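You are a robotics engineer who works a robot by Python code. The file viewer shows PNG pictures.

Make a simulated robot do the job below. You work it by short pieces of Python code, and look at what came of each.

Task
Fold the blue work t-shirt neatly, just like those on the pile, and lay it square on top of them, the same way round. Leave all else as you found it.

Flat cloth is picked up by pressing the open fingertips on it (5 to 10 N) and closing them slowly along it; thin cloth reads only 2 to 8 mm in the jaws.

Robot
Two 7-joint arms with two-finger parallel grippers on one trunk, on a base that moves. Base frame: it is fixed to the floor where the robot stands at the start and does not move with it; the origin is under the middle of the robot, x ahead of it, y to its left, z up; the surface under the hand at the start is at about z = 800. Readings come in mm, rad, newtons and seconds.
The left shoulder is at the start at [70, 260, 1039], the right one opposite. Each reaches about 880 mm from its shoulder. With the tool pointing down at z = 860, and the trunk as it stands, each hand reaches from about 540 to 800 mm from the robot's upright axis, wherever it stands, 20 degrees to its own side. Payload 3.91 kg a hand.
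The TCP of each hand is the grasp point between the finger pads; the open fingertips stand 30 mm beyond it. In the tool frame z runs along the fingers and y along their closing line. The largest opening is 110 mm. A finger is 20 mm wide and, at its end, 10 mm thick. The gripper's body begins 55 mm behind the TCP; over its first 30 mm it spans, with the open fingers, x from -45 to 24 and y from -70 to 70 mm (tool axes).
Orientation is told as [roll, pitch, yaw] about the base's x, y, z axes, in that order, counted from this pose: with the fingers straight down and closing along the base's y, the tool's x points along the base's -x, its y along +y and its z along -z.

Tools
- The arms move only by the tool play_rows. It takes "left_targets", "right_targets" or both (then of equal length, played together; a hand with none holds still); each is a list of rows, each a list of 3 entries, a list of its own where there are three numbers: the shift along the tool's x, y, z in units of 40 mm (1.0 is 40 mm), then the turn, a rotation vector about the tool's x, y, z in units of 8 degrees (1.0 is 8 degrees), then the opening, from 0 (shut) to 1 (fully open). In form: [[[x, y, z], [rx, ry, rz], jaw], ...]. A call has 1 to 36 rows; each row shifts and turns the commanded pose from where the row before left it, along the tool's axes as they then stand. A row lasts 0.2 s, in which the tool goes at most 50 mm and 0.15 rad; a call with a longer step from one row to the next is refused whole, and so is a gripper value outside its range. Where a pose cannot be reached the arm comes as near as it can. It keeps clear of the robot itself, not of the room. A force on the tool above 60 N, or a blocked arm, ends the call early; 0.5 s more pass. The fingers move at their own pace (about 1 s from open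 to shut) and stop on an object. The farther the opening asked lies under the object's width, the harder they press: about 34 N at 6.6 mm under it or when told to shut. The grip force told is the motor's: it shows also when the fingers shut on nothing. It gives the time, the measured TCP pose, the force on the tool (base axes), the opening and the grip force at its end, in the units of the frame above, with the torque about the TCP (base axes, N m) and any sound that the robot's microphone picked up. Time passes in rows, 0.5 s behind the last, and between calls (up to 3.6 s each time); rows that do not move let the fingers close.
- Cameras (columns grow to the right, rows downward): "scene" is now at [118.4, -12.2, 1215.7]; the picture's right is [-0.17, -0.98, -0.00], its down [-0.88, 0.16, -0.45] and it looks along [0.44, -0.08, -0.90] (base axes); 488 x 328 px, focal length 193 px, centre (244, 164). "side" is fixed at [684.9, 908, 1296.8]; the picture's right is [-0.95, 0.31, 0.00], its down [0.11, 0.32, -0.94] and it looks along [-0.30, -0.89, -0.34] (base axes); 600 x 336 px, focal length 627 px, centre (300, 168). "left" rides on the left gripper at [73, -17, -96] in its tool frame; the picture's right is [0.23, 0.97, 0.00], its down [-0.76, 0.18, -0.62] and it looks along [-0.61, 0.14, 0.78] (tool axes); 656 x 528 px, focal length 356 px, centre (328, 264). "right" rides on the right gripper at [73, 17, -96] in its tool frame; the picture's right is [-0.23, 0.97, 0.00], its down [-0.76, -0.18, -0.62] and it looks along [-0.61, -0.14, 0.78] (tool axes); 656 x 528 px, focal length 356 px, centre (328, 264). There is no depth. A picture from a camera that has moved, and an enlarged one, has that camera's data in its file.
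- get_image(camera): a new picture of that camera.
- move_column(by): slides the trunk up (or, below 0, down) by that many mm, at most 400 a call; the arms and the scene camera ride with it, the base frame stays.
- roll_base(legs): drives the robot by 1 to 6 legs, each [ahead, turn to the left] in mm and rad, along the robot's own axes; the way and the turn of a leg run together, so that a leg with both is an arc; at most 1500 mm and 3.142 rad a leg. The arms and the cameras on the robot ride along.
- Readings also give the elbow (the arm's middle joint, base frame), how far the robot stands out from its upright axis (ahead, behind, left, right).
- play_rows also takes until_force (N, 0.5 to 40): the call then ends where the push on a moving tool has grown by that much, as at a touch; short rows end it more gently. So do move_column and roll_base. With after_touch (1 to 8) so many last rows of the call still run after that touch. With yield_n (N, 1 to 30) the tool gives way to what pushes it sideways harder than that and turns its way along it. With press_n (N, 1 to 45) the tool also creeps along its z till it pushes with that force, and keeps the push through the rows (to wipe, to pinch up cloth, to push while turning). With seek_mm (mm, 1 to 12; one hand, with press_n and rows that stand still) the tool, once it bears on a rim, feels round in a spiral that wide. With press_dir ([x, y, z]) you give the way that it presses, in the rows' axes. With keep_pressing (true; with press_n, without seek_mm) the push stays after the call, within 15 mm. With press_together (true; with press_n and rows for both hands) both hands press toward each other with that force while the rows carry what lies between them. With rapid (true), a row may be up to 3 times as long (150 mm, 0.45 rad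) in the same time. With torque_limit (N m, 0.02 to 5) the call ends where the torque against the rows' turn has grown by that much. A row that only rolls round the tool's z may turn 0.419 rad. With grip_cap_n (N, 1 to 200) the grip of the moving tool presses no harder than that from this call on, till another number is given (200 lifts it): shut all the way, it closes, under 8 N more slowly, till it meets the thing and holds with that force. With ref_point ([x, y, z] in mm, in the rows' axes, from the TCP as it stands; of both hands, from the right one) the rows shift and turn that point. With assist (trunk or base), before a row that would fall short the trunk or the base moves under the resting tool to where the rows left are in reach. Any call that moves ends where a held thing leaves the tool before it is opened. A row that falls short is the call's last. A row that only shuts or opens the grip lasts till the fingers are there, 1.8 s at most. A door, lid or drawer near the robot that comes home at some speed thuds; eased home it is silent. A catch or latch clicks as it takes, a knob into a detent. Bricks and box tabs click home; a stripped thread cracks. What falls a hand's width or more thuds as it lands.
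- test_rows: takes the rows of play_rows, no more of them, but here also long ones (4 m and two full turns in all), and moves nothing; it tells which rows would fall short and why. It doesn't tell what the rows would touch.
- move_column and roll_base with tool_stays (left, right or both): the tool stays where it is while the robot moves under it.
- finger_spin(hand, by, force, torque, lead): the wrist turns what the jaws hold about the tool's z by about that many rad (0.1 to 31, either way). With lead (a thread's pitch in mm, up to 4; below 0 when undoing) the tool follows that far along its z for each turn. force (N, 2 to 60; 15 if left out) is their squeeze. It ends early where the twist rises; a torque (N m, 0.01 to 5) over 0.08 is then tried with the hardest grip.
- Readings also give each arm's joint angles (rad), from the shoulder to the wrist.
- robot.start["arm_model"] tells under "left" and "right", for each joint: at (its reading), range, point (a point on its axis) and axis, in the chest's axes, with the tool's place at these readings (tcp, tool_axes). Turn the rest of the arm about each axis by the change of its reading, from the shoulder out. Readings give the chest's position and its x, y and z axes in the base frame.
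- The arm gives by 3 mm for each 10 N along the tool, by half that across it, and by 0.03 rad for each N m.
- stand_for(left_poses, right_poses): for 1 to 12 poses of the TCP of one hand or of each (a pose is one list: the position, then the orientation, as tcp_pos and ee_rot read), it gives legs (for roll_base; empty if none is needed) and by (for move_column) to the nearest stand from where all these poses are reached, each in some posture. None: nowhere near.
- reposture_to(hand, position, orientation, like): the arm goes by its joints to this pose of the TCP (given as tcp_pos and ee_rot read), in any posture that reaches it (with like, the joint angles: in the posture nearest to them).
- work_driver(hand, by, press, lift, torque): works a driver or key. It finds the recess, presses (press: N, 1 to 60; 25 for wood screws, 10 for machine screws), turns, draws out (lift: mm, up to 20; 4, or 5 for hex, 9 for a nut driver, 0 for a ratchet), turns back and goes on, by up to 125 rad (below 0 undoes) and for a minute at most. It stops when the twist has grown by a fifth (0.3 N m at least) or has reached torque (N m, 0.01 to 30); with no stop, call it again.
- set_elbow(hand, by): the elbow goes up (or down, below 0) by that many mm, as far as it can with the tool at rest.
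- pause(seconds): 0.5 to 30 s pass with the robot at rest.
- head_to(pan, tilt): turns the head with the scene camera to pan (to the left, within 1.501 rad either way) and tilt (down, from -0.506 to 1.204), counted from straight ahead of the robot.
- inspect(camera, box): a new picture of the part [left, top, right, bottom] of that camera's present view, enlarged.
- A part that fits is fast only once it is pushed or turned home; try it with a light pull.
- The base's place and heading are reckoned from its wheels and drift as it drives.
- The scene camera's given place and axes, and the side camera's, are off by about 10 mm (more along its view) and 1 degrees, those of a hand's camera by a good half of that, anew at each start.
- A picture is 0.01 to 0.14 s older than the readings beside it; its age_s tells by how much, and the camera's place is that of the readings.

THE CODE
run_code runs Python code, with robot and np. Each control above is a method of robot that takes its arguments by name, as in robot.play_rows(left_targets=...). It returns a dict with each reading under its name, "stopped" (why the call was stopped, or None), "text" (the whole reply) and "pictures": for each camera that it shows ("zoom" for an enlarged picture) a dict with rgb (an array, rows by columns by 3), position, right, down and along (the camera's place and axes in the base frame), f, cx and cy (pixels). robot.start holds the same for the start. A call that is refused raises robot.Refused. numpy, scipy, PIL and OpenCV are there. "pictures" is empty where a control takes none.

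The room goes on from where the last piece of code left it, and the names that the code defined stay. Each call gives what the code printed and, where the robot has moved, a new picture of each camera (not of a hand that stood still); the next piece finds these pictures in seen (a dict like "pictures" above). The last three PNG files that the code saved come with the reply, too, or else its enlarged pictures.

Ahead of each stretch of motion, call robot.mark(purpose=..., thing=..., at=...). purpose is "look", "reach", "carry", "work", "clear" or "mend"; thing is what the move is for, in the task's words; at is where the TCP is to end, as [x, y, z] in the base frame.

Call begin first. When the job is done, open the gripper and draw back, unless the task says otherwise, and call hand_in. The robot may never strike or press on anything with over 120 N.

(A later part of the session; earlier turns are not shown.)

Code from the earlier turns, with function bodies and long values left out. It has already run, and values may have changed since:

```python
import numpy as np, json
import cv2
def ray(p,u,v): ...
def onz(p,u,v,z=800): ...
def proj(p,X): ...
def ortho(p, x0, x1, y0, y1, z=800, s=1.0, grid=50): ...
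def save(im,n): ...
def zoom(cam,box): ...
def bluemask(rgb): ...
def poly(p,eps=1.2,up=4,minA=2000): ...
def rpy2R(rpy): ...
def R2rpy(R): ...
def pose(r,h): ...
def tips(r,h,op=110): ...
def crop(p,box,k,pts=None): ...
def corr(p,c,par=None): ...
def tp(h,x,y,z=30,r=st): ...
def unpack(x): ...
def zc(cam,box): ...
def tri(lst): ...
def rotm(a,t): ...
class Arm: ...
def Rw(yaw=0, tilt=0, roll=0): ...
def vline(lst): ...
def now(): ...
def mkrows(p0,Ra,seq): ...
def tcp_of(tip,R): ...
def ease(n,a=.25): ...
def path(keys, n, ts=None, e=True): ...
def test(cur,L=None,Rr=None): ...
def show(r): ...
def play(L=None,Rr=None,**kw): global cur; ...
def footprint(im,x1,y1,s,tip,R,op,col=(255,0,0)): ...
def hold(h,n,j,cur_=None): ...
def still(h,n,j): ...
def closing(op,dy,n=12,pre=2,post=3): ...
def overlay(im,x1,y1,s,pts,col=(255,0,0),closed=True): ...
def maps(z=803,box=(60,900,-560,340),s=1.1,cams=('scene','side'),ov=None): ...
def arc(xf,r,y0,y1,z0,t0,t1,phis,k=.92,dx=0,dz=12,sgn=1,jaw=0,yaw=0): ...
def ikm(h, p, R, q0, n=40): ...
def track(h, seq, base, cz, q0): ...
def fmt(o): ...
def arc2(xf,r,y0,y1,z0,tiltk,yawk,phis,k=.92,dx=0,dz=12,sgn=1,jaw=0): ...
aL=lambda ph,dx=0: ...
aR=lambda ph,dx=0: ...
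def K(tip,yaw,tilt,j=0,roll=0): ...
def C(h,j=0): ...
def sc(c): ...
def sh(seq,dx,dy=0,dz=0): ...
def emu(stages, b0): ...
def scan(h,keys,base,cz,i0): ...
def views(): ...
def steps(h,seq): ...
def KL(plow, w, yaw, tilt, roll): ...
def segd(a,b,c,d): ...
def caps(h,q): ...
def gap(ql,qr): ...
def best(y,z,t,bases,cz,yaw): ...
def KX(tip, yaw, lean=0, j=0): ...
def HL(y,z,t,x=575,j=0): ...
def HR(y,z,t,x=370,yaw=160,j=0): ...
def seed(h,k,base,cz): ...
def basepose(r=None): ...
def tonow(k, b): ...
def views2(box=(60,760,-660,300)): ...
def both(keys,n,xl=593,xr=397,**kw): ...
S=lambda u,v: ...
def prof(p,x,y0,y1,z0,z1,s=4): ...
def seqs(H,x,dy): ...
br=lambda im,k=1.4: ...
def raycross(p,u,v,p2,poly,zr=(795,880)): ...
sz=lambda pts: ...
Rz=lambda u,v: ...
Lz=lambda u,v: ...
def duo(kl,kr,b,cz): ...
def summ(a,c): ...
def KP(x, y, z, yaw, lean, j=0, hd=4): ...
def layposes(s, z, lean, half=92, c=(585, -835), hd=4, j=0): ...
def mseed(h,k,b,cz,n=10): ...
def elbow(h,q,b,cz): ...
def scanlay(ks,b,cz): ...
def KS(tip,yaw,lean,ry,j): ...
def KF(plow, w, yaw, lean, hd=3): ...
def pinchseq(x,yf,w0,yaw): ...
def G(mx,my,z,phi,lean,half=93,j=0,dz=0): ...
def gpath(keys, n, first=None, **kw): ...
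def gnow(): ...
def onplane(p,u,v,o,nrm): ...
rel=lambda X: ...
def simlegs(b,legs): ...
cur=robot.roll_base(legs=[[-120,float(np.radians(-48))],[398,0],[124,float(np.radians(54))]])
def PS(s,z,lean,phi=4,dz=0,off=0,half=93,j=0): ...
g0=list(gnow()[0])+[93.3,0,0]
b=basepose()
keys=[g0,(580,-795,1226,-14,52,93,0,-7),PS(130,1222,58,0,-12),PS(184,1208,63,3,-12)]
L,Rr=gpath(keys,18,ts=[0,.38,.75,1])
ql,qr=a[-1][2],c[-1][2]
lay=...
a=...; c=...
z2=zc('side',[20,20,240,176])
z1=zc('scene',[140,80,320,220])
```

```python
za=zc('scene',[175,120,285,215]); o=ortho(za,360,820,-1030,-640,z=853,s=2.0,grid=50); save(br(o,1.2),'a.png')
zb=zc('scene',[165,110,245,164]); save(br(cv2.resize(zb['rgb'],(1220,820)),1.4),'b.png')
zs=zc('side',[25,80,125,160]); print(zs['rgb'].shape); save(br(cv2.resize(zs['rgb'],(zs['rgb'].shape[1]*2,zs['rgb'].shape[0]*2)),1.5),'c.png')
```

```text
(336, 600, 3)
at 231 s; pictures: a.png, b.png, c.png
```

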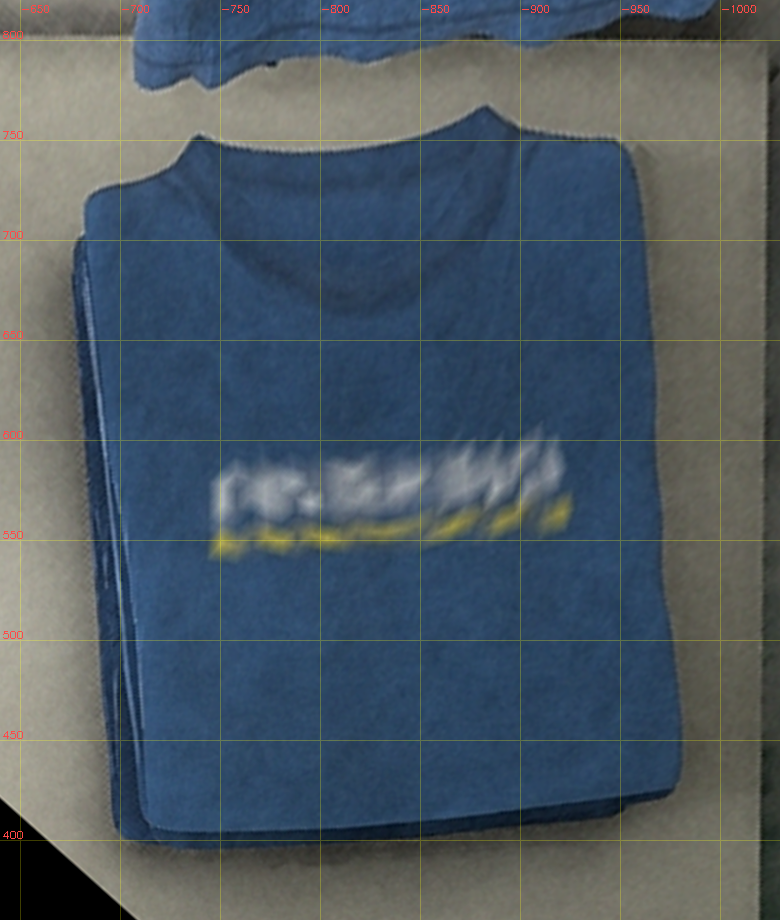

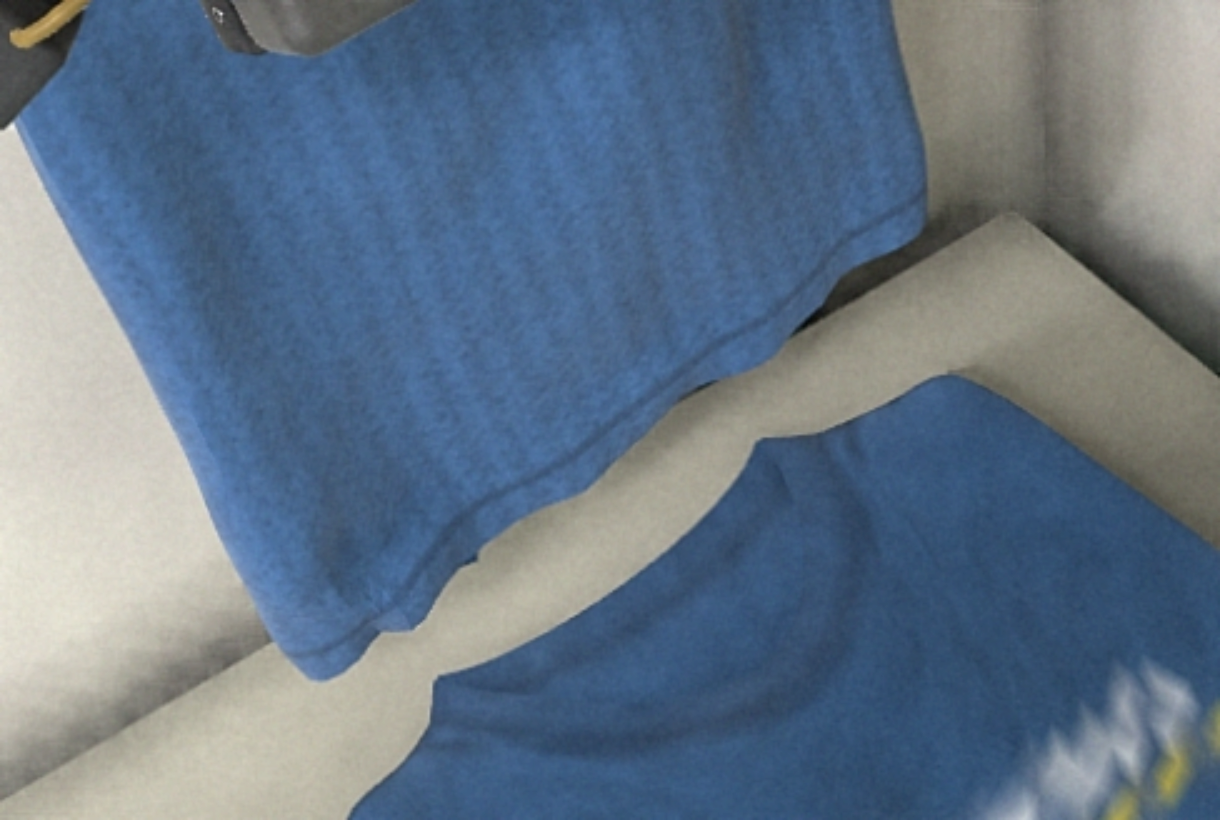

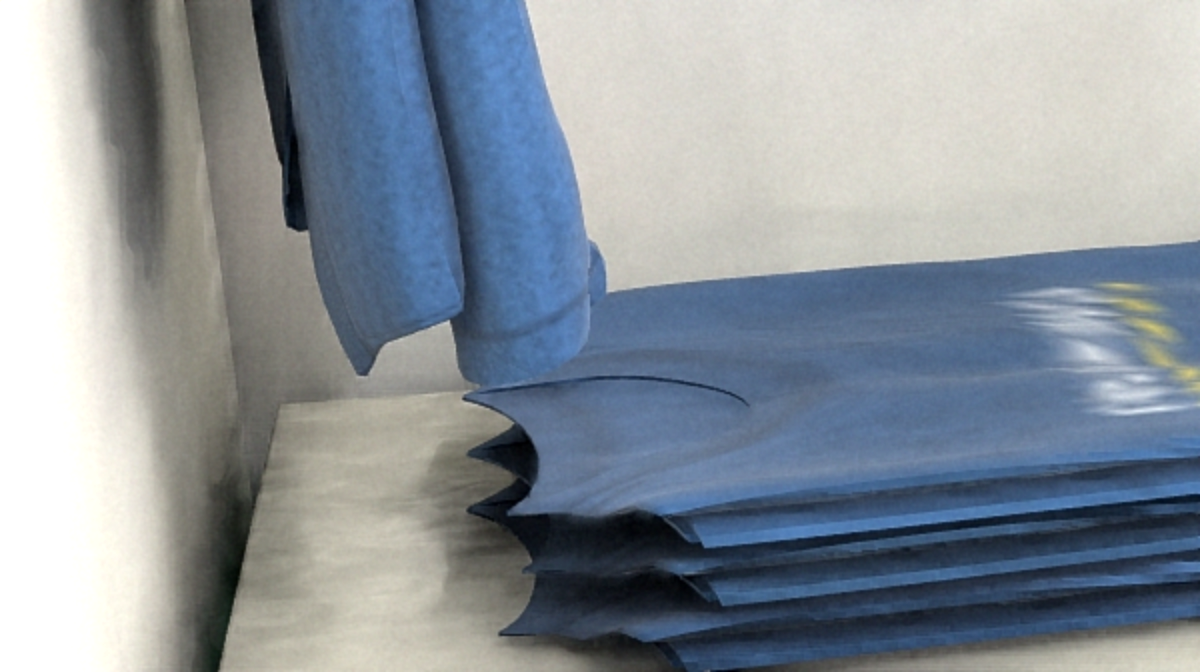

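```python
def PS(s,z,lean,phi=4,dz=0,off=0,half=93,j=0):
    a=np.radians(5); return (585+s*np.cos(a)-off*np.sin(a),-831+s*np.sin(a)+off*np.cos(a),z,phi,lean,half,j,dz)
U=np.array([np.cos(np.radians(5)),np.sin(np.radians(5)),0]);N=np.array([-U[1],U[0],0]);O=np.array([585,-831,0])
sn=lambda X:np.array([(X-O)@U,(X-O)@N,X[2]]).round(0)
X,e=tri([(zs,585/2,348/2),(zb,320/2.5,680/2.5)]); print('left hem corner',sn(X),e)
X,e=tri([(zs,604/2,292/2),(zb,412/2.5,630/2.5)]); print('left hem pucker',sn(X),e)
X,e=tri([(zs,508/2,515/2),(zb,437/2.5,678/2.5)]); print('pile collar tip L',sn(X),e)
X,e=tri([(zs,465/2,398/2),(zb,760/2.5,438/2.5)]); print('pile collar tip R',sn(X),e)
for s_ in (160,175,190): print('right hem corner if s',s_,sn(onplane(zb,922/2.5,232/2.5,O+U*s_,U)),'mid hem',sn(onplane(zb,650/2.5,425/2.5,O+U*s_,U)))
for n_ in (60,75,90): print('our collar tip if n',n_,sn(onplane(zs,362/2,376/2,O+N*n_,N)))
print('flap bottom',sn(onplane(zs,478/2,384/2,O+N*90,N)),'shoulder',sn(onplane(zs,462/2,312/2,O+N*125,N)))
print('tips',sn(np.array([763,-726.9,1197])),sn(np.array([773.2,-913.2,1220.9])))
```

```text
left hem corner [159. 120. 902.] [array([-3.7, -2.7]), array([1.4, 3. ])]
left hem pucker [149.  91. 910.] [array([-1.7, -1.2]), array([0.7, 1.4])]
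pile collar tip L [183.  73. 840.] [array([-2.6, -1.8]), array([0.9, 2. ])]
pile collar tip R [185. -74. 840.] [array([-2.6, -1.9]), array([0.9, 2.1])]
right hem corner if s 160 [ 160. -136.  915.] mid hem [160. -15. 914.]
right hem corner if s 175 [ 175. -149.  897.] mid hem [175. -24. 896.]
right hem corner if s 190 [ 190. -161.  879.] mid hem [190. -33. 878.]
our collar tip if n 60 [217.  60. 883.]
our collar tip if n 75 [218.  75. 886.]
our collar tip if n 90 [218.  90. 890.]
flap bottom [186.  90. 884.] shoulder [190. 125. 915.]
tips [ 186.   88. 1197.] [ 180.  -98. 1221.]
at 231 s; pictures: none, as the robot has not moved
```

```python
robot.mark(purpose='carry',thing='folded blue work t-shirt (lay on the pile)',at=[742,-822,1165])
cur=robot.move_column(by=-57); show(cur); print(gnow())
def lookpile(box=(25,70,165,165)):
    global zb,zs
    zs=zc('side',list(box)); save(br(cv2.resize(zs['rgb'],(1200,672)),1.5),'c.png')
    p=sc('scene'); uv=proj(p,np.array([[800,-660,850],[800,-1000,850],[390,-690,800],[400,-1000,850],[780,-680,980],[780,-960,980]]))
    zb=zc('scene',[int(uv[:,0].min()),int(uv[:,1].min()),int(uv[:,0].max()),int(uv[:,1].max())]); save(br(cv2.resize(zb['rgb'],(1220,820)),1.4),'b.png')
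lookpile()
```

```text
t 232.6 stopped None base [40.7, -445.8, -0.65] chest [41.6, -445.4, 1352.9]
left tip [ 763.1 -727.  1140.9] tcp_pos=[736.4, -728.4, 1154.5] ee_rot=[1.1, -0.002, -1.519] contact_force=[-0.3, -0.4, -1.0] opening=7.3 grasp_force=24.2 q [1.819, -0.136, -2.416, 1.183, -1.346, -0.436, 2.098] elbow [503.0, -557.0, 1422.0]
right tip [ 773.6 -913.  1165. ] tcp_pos=[746.9, -914.4, 1178.5] ee_rot=[-1.103, 0.003, 1.623] contact_force=[0.3, 0.7, -0.6] opening=6.8 grasp_force=15.2 q [1.567, -0.12, -2.114, 0.492, -0.138, 0.218, 0.415] elbow [281.0, -862.0, 1336.0]
([768.4, -820.0, 1152.9, 3.2, 63.0], 187.8)
at 233 s; pictures: scene, right, left, side, c.png, b.png
```

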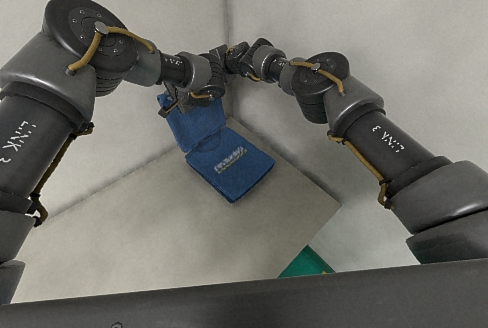

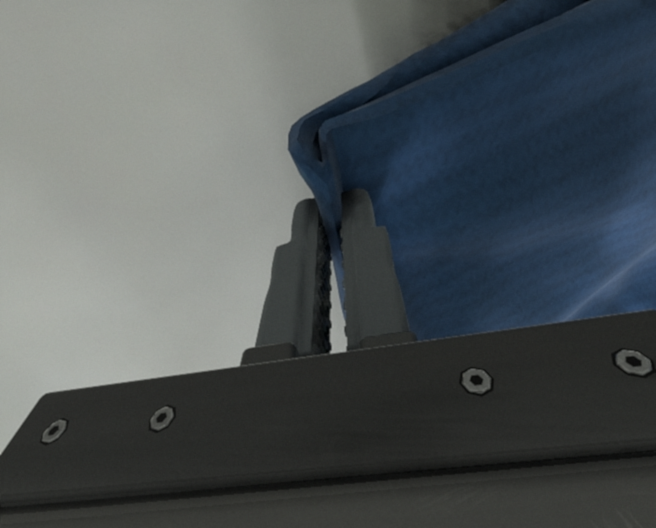

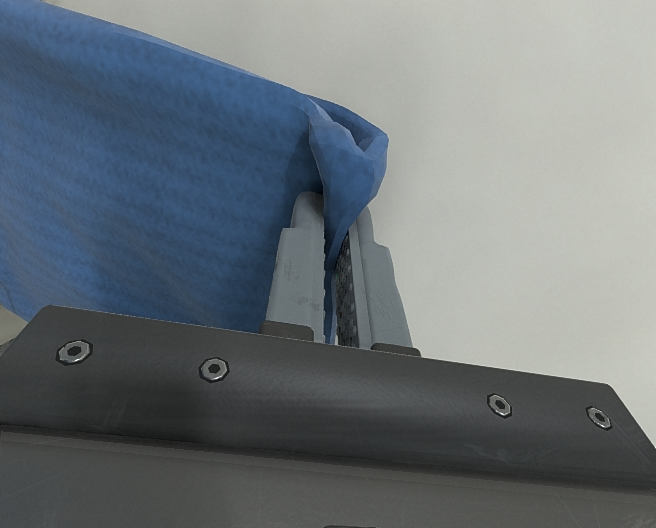

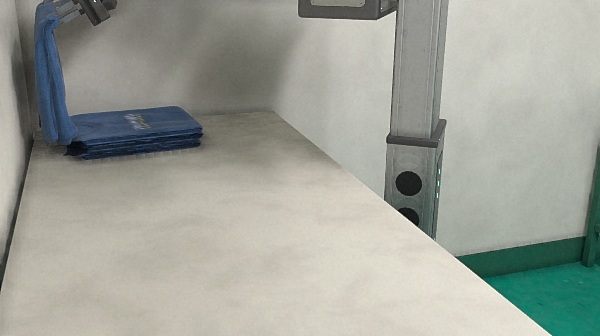

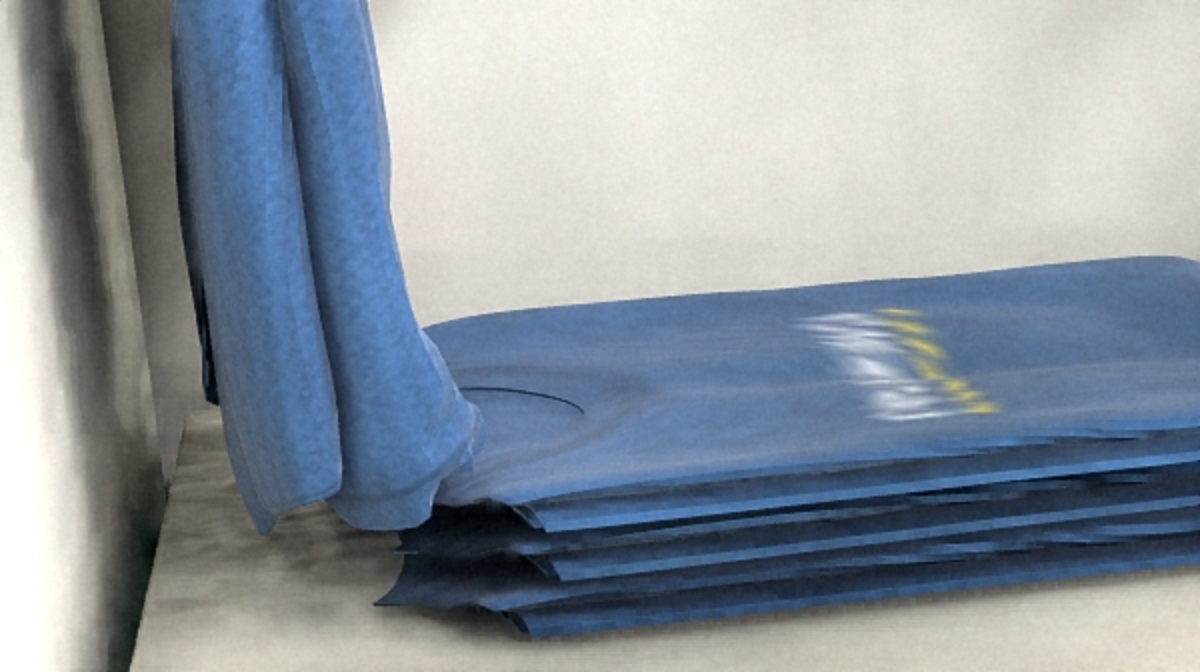

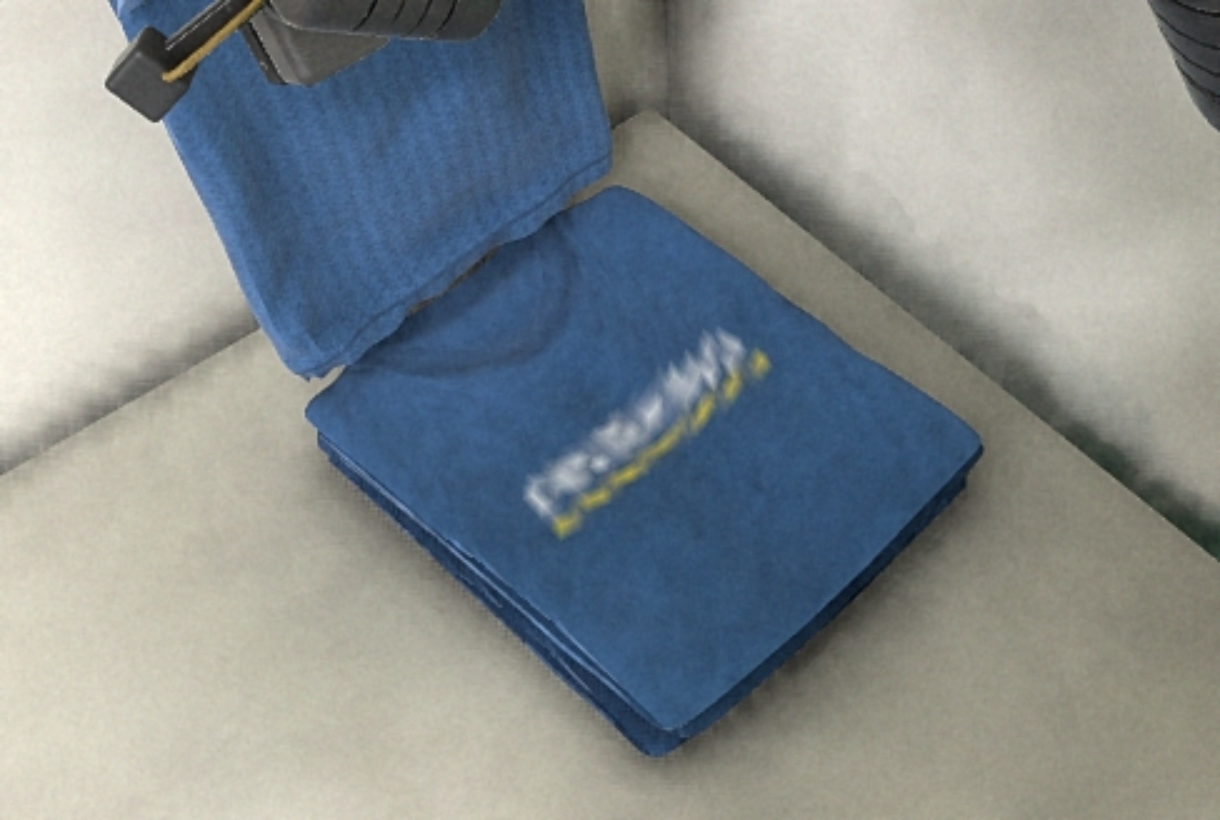

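```python
zs=zc('side',[40,105,110,160]); save(br(cv2.resize(zs['rgb'],(1200,672)),1.6),'c.png')
p=sc('scene'); zb=zc('scene',[170,118,240,165]); save(br(cv2.resize(zb['rgb'],(1220,820)),1.5),'b.png')
```

```text
at 233 s; pictures: c.png, b.png
```

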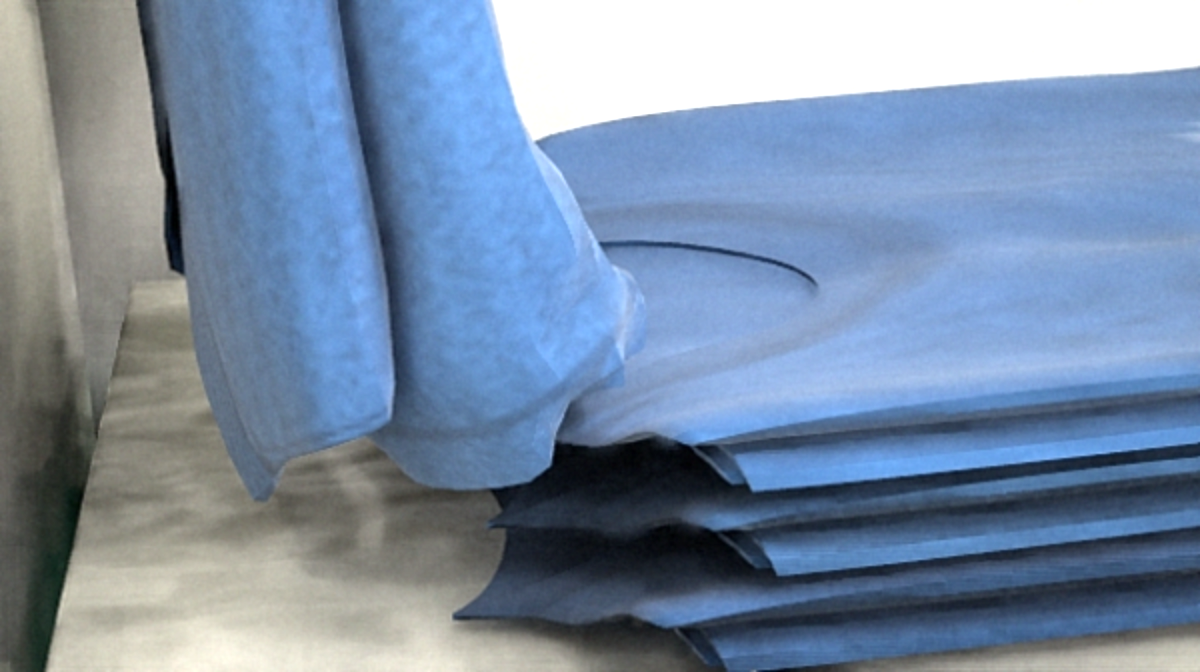

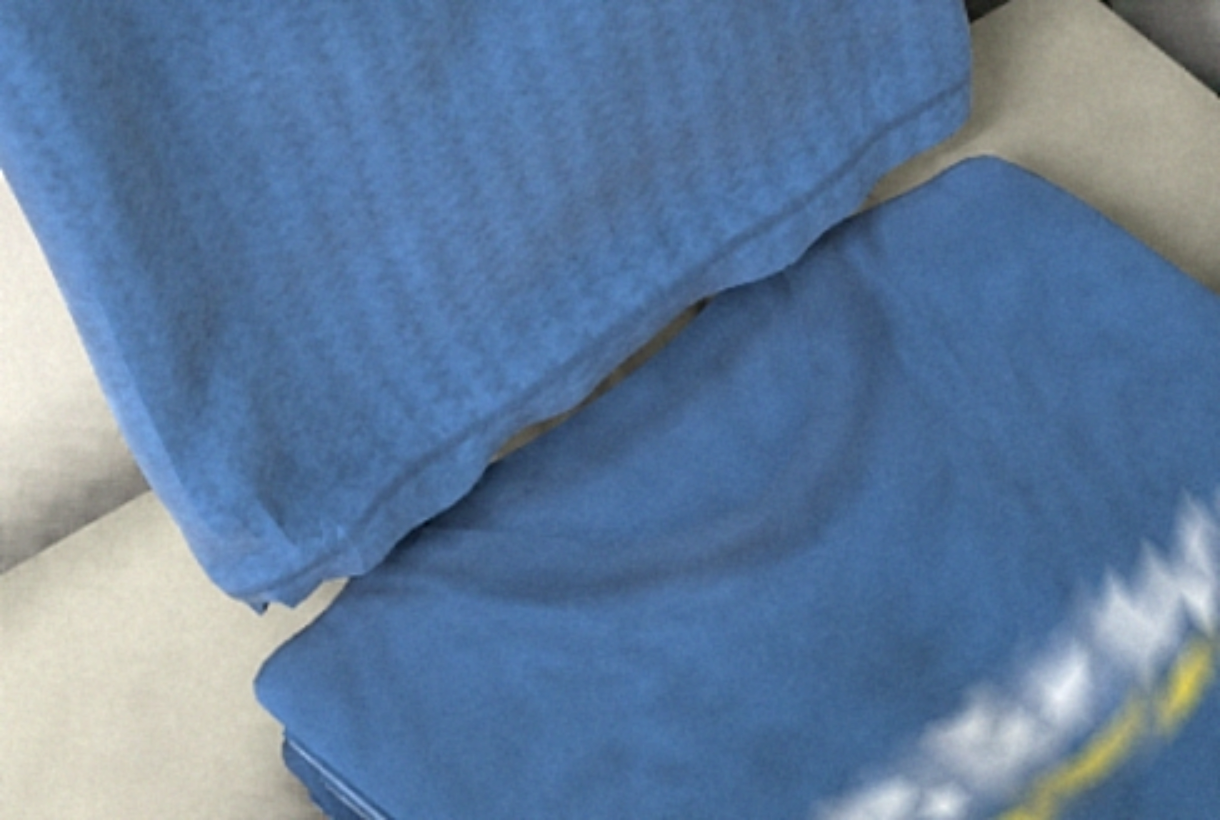

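```python
g0=list(gnow()[0])+[93.3,0,-12]
keys=[g0,PS(160,1146,61,3.5,-9),PS(130,1137,58,4,-7),PS(95,1118,53,4,-7)]
L,Rr=gpath(keys,12)
print(steps('left',L),steps('right',Rr)); tx=test(cur,L,Rr); print(tx)
if tx.startswith('every'):
    robot.mark(purpose='carry',thing='folded blue work t-shirt (lay on the pile)',at=[420,-845,898])
    play(L,Rr); print(gnow()); lookpile()
```

```text
[11.389  0.027] [11.389  0.027]
every row is in reach
t 236.1 stopped None base [40.7, -445.8, -0.65] chest [41.6, -445.1, 1353.7]
left tip [ 672.9 -730.4 1110.2] tcp_pos=[648.9, -732.1, 1128.2] ee_rot=[0.928, 0.003, -1.501] contact_force=[-0.2, -0.2, -1.0] opening=7.3 grasp_force=24.2 q [1.852, -0.199, -2.34, 1.361, -1.417, -0.281, 2.286] elbow [482.0, -572.0, 1435.0]
right tip [ 685.6 -915.5 1125. ] tcp_pos=[661.7, -917.1, 1143.0] ee_rot=[-0.927, -0.003, 1.635] contact_force=[0.3, 0.2, -0.3] opening=6.8 grasp_force=15.2 q [1.688, 0.134, -2.115, 1.07, -0.269, 0.009, 0.44] elbow [227.0, -942.0, 1382.0]
  > left joints allow a turn about the tool's z of: [5.236, -0.698]
  > right joints allow a turn about the tool's z of: [4.712, -3.665]
([679.2, -822.9, 1117.6, 4.0, 53.2], 186.2)
at 237 s; pictures: scene, right, left, side, c.png, b.png
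```

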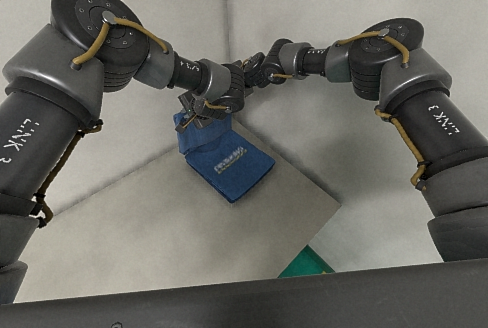

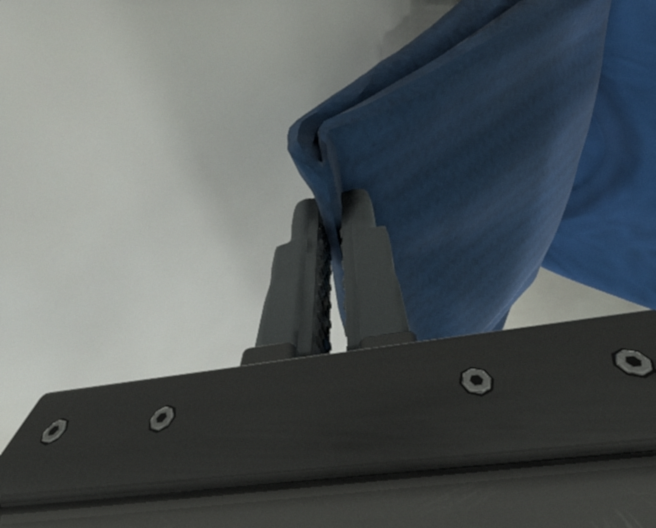

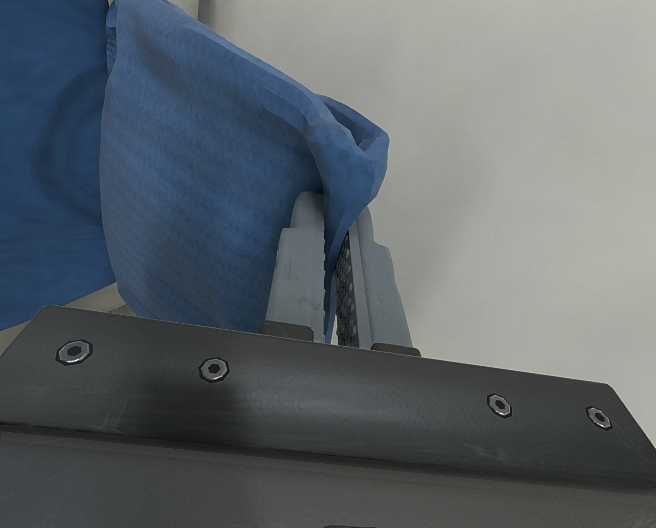

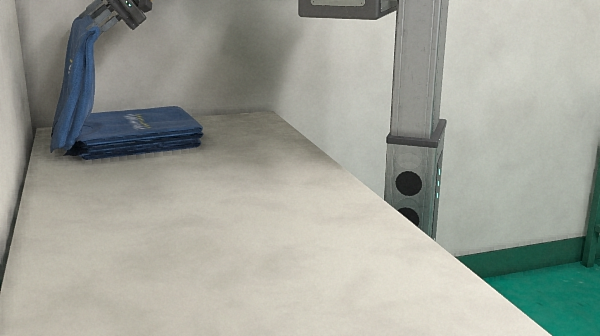

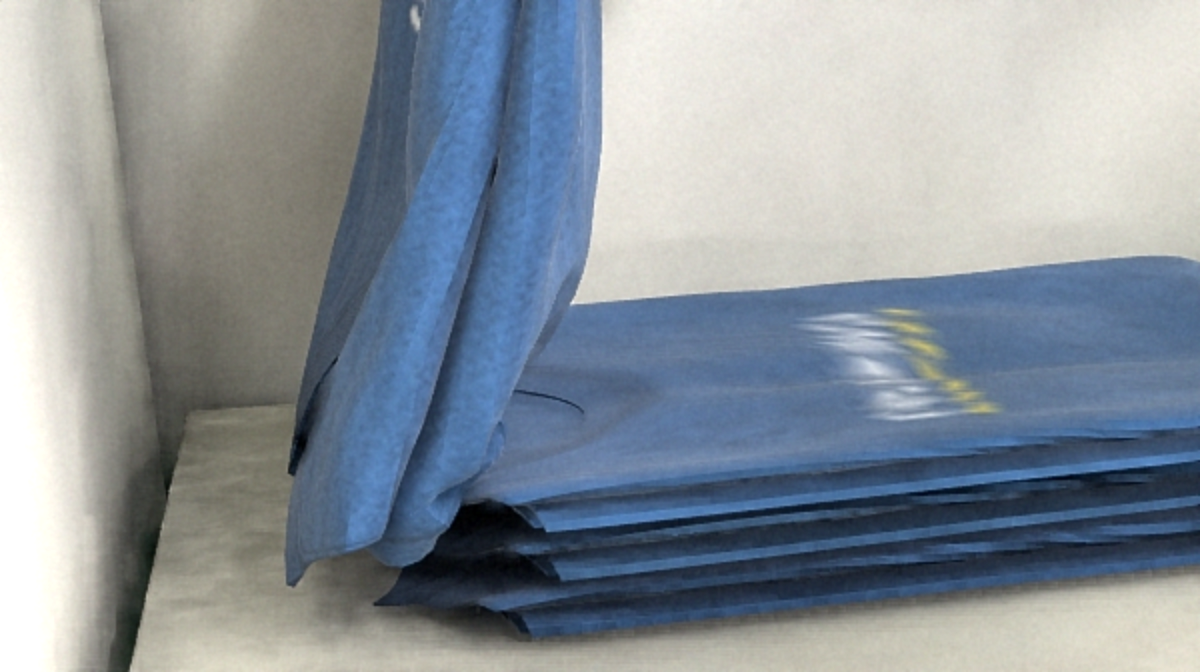

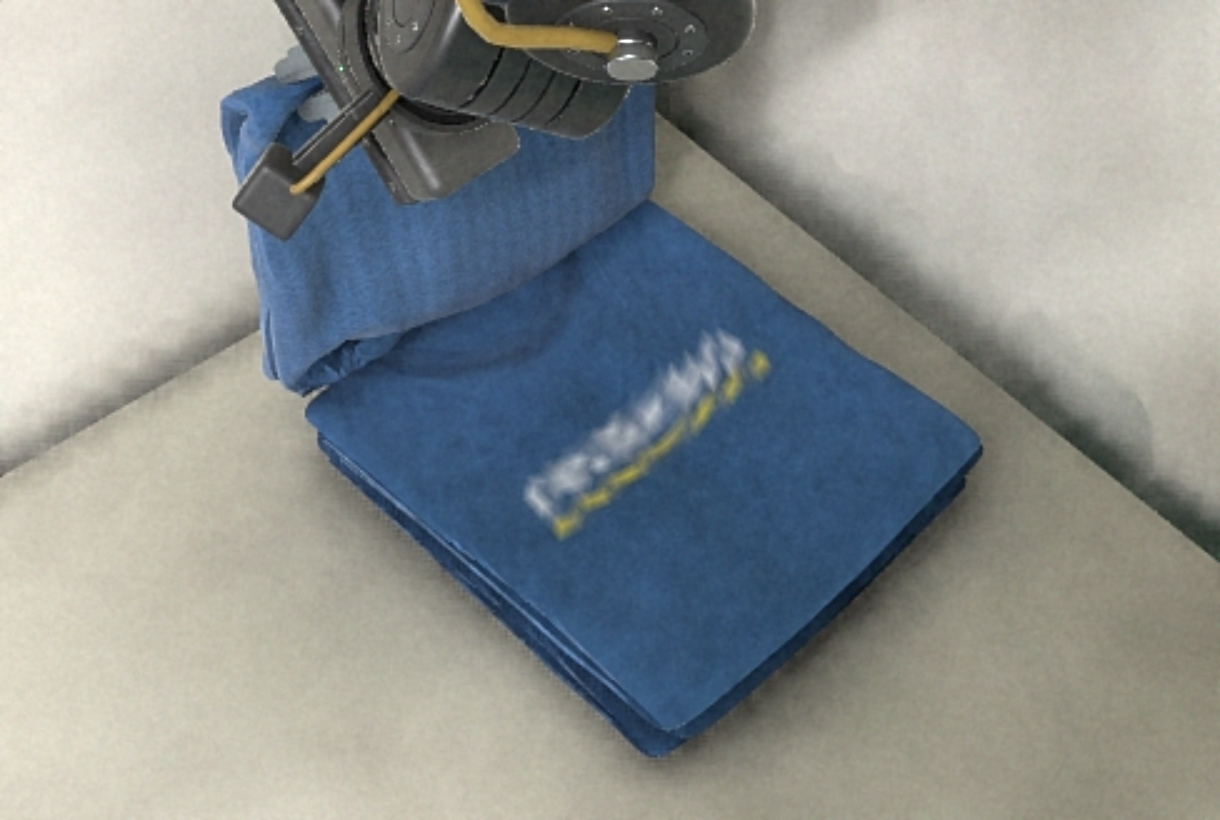

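```python
zs=zc('side',[40,110,110,165]); save(br(cv2.resize(zs['rgb'],(1200,672)),1.5),'c.png')
zb=zc('scene',[170,130,225,167]); save(br(cv2.resize(zb['rgb'],(1220,820)),1.5),'b.png')
save(br(cv2.resize(zoom('left',[40,0,240,160])['rgb'],(1000,800)),1.5),'a.png')
```

```text
at 237 s; pictures: c.png, b.png, a.png
```

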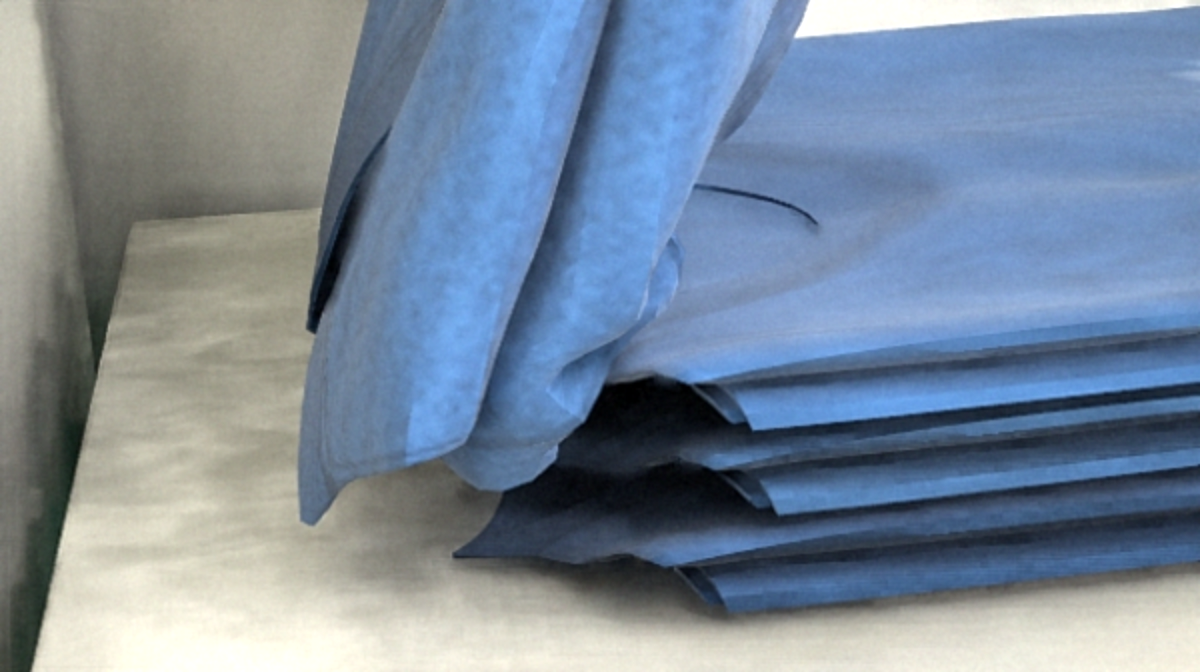

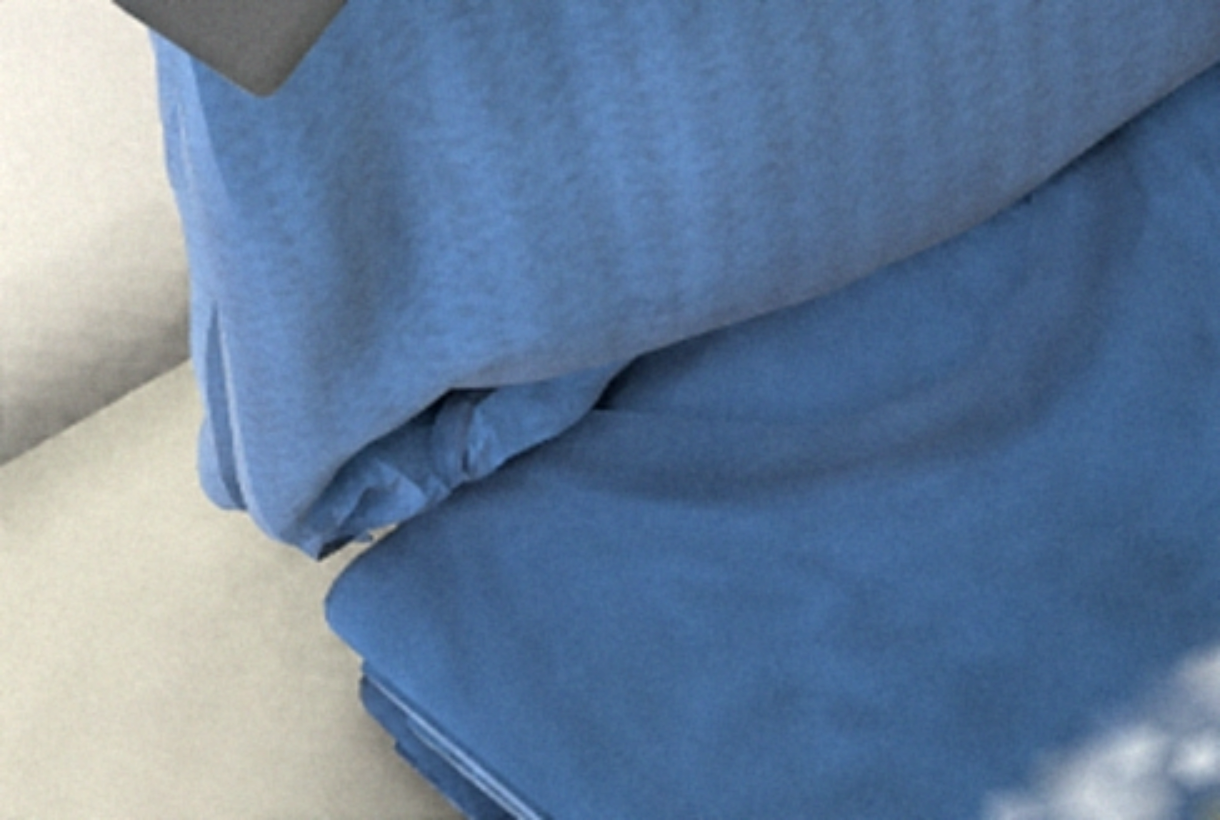

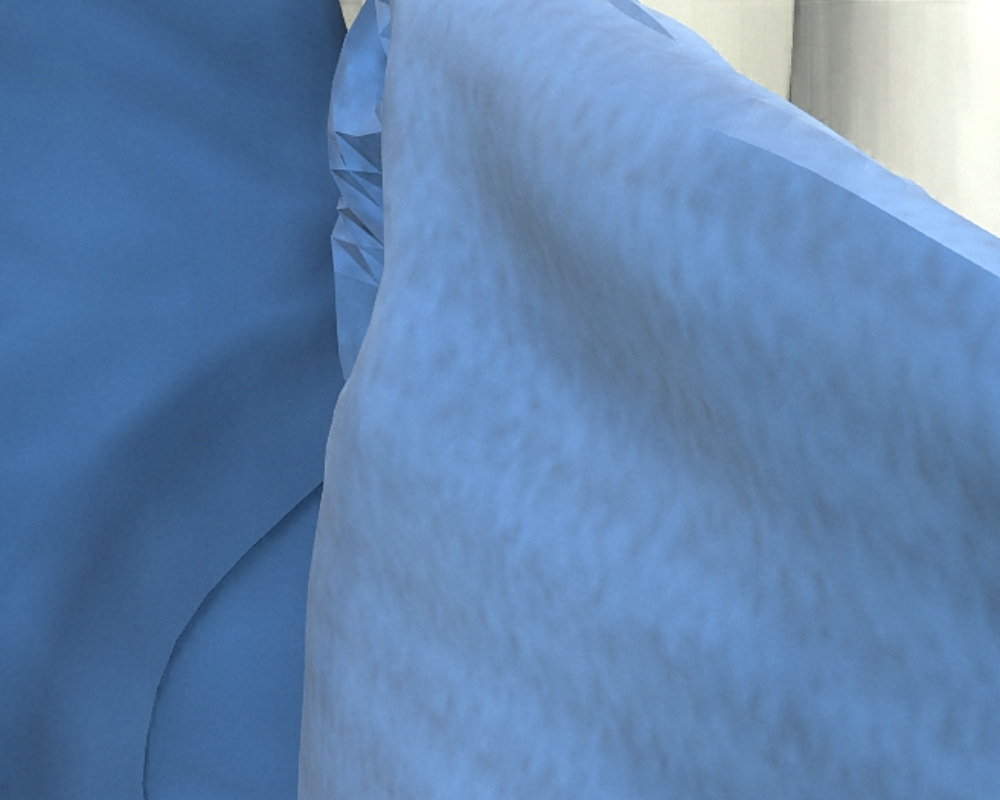

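```python
g0=list(gnow()[0])+[93.1,0,-7]
keys=[g0,PS(65,1115,49,4,-6),PS(30,1104,44,4,-6)]
L,Rr=gpath(keys,10)
print(steps('left',L),steps('right',Rr)); tx=test(cur,L,Rr); print(tx)
if tx.startswith('every'):
    play(L,Rr); print(gnow()); lookpile()
    save(br(cv2.resize(zoom('left',[0,0,330,264])['rgb'],(1000,800)),1.5),'a.png')
```

```text
[8.659 0.022] [8.659 0.022]
every row is in reach
t 239.1 stopped None base [40.7, -445.8, -0.65] chest [41.6, -445.2, 1353.5]
left tip [ 608.2 -735.4 1097.7] tcp_pos=[587.5, -737.0, 1119.4] ee_rot=[0.764, 0.0, -1.496] contact_force=[0.1, -0.2, -0.8] opening=7.3 grasp_force=23.7 q [1.899, -0.223, -2.272, 1.47, -1.389, -0.136, 2.374] elbow [469.0, -576.0, 1452.0]
right tip [ 621.4 -921.4 1109.7] tcp_pos=[600.7, -923.0, 1131.4] ee_rot=[-0.763, -0.002, 1.646] contact_force=[0.4, 0.6, -0.1] opening=6.8 grasp_force=15.3 q [1.782, 0.22, -2.169, 1.283, -0.387, 0.016, 0.499] elbow [201.0, -964.0, 1415.0]
  > left joints allow a turn about the tool's z of: [5.411, -0.524]
  > right joints allow a turn about the tool's z of: [4.538, -3.665]
([614.8, -828.4, 1103.7, 4.1, 43.8], 186.8)
at 240 s; pictures: scene, right, left, side, c.png, b.png, a.png
```

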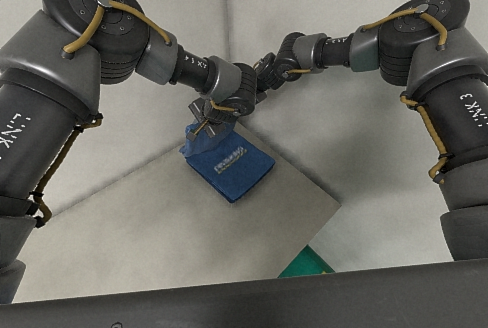

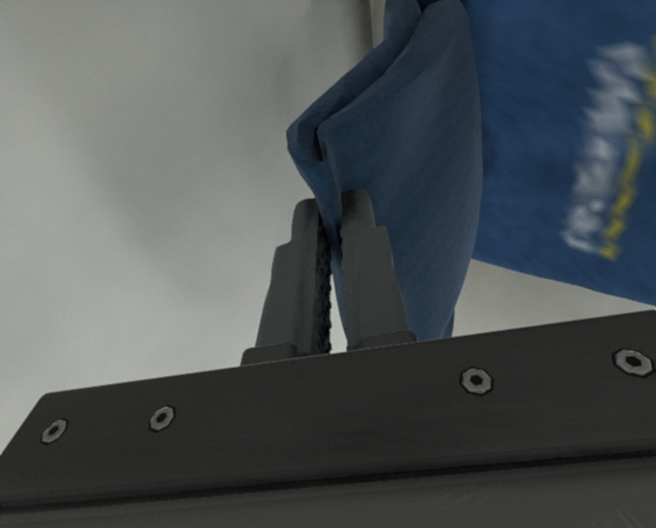

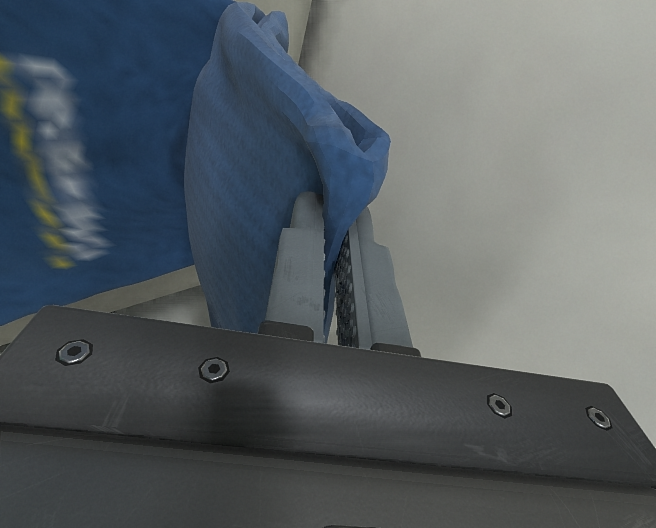

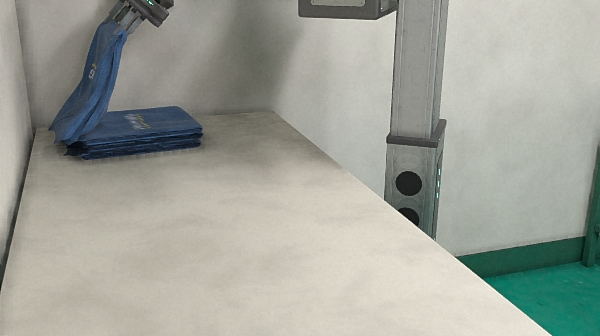

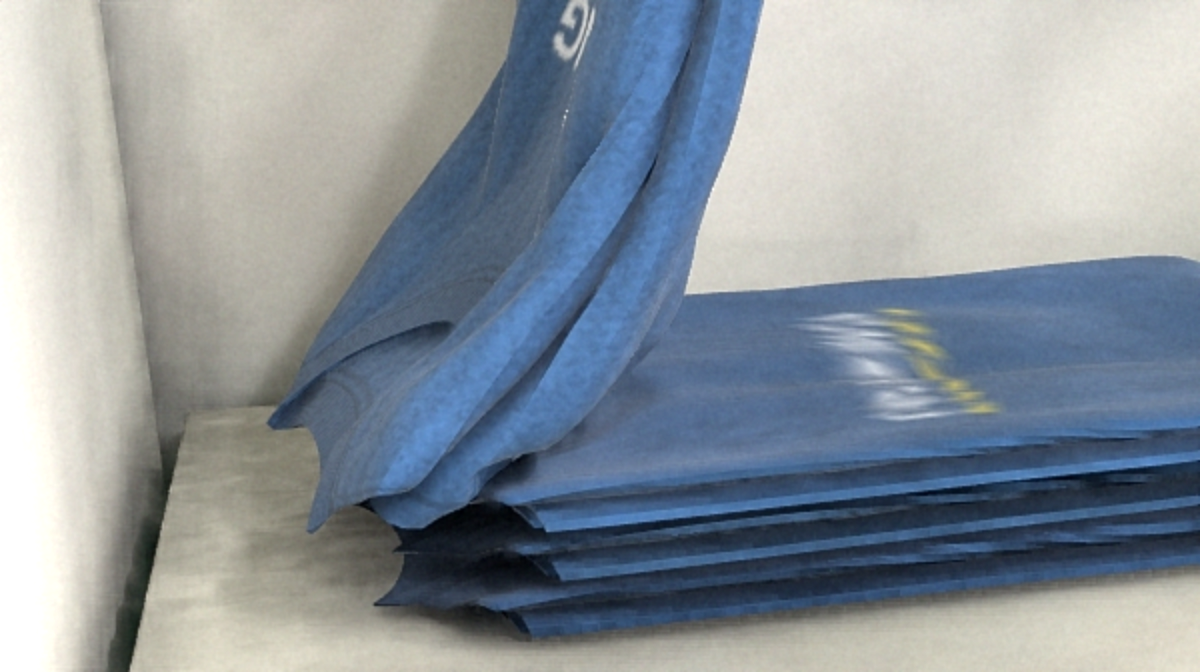

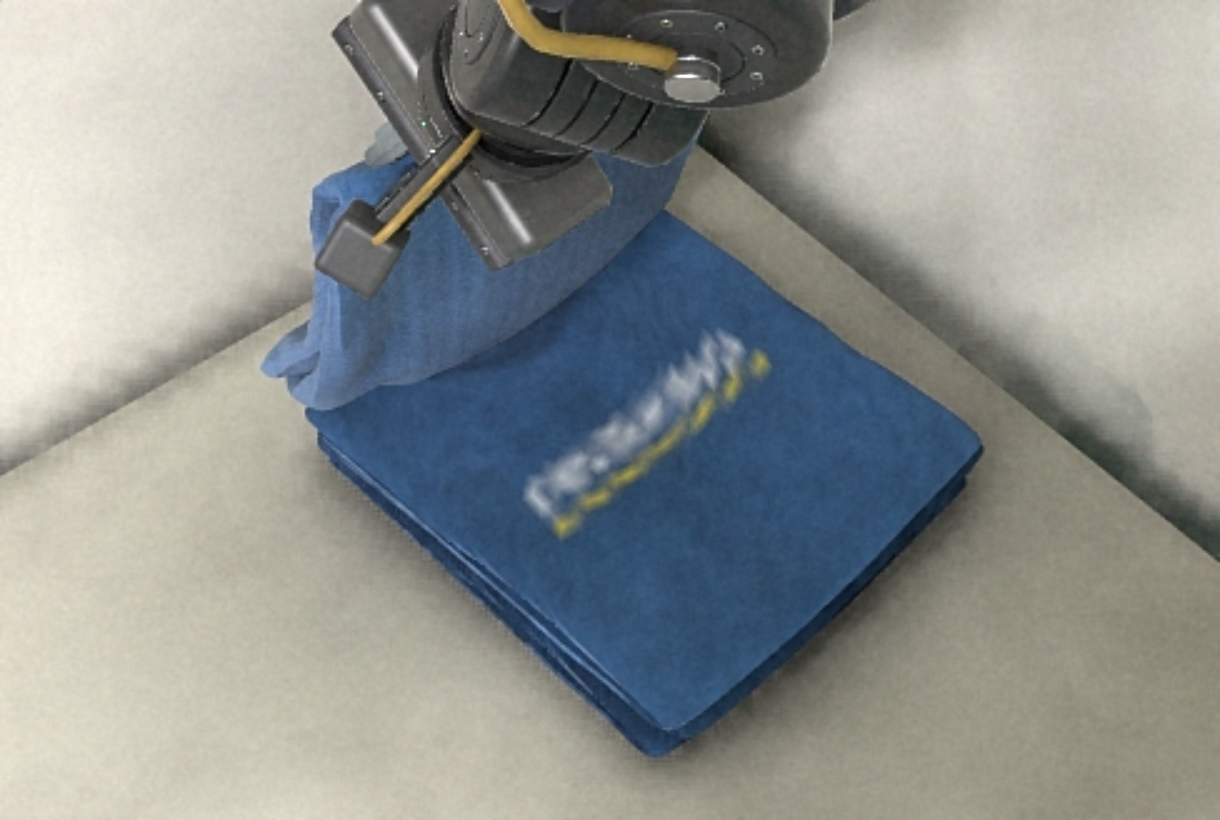

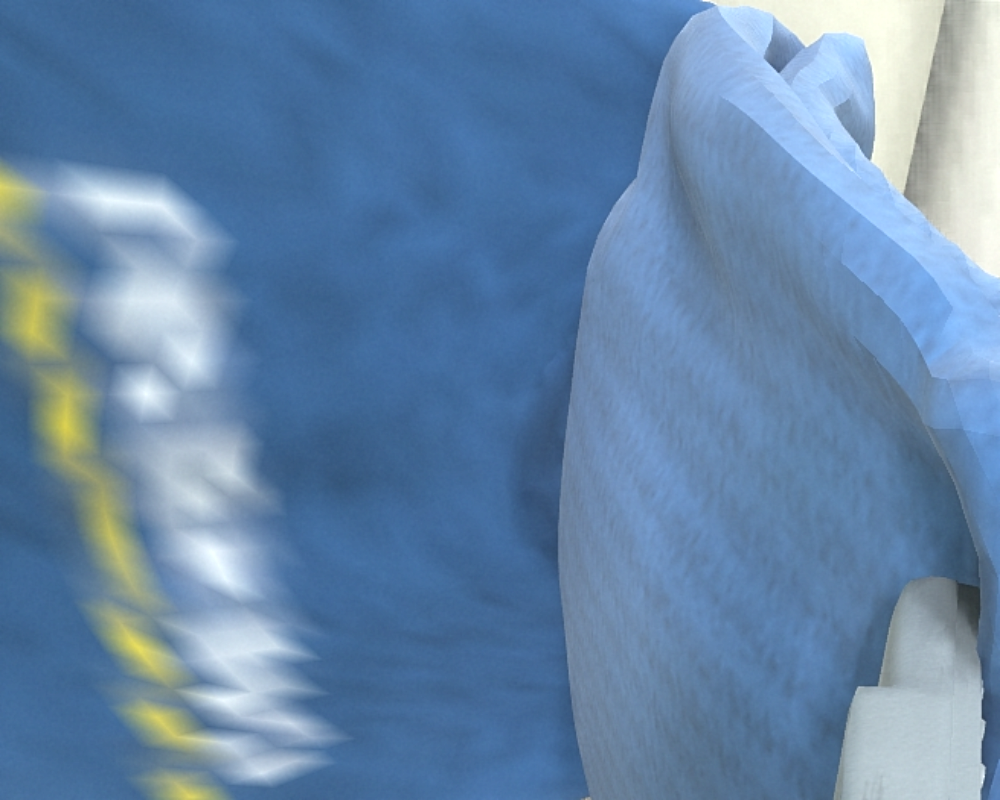

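```python
for n_ in (65,80): print('left tip',sn(onplane(zs,313/2,532/2,O+N*n_,N)))
for n_ in (-65,-80): print('right tip',sn(onplane(zs,272/2,426/2,O+N*n_,N)))
X,e=tri([(zs,378/2,495/2),(zb,263/2.5,372/2.5)]); print('left shoulder',sn(X),e)
print('pile tip (2nd shirt)',sn(onplane(zs,397/2,550/2,O+N*73,N)))
zs=zc('side',[40,110,110,165]); save(br(cv2.resize(zs['rgb'],(1200,672)),1.5),'c.png')
```

```text
left tip [205.  65. 829.]
left tip [206.  80. 833.]
right tip [211. -65. 836.]
right tip [211. -80. 832.]
left shoulder [186. 136. 860.] [array([-1.2, -0.9]), array([0.3, 0.6])]
pile tip (2nd shirt) [178.  73. 821.]
at 240 s; pictures: c.png
```

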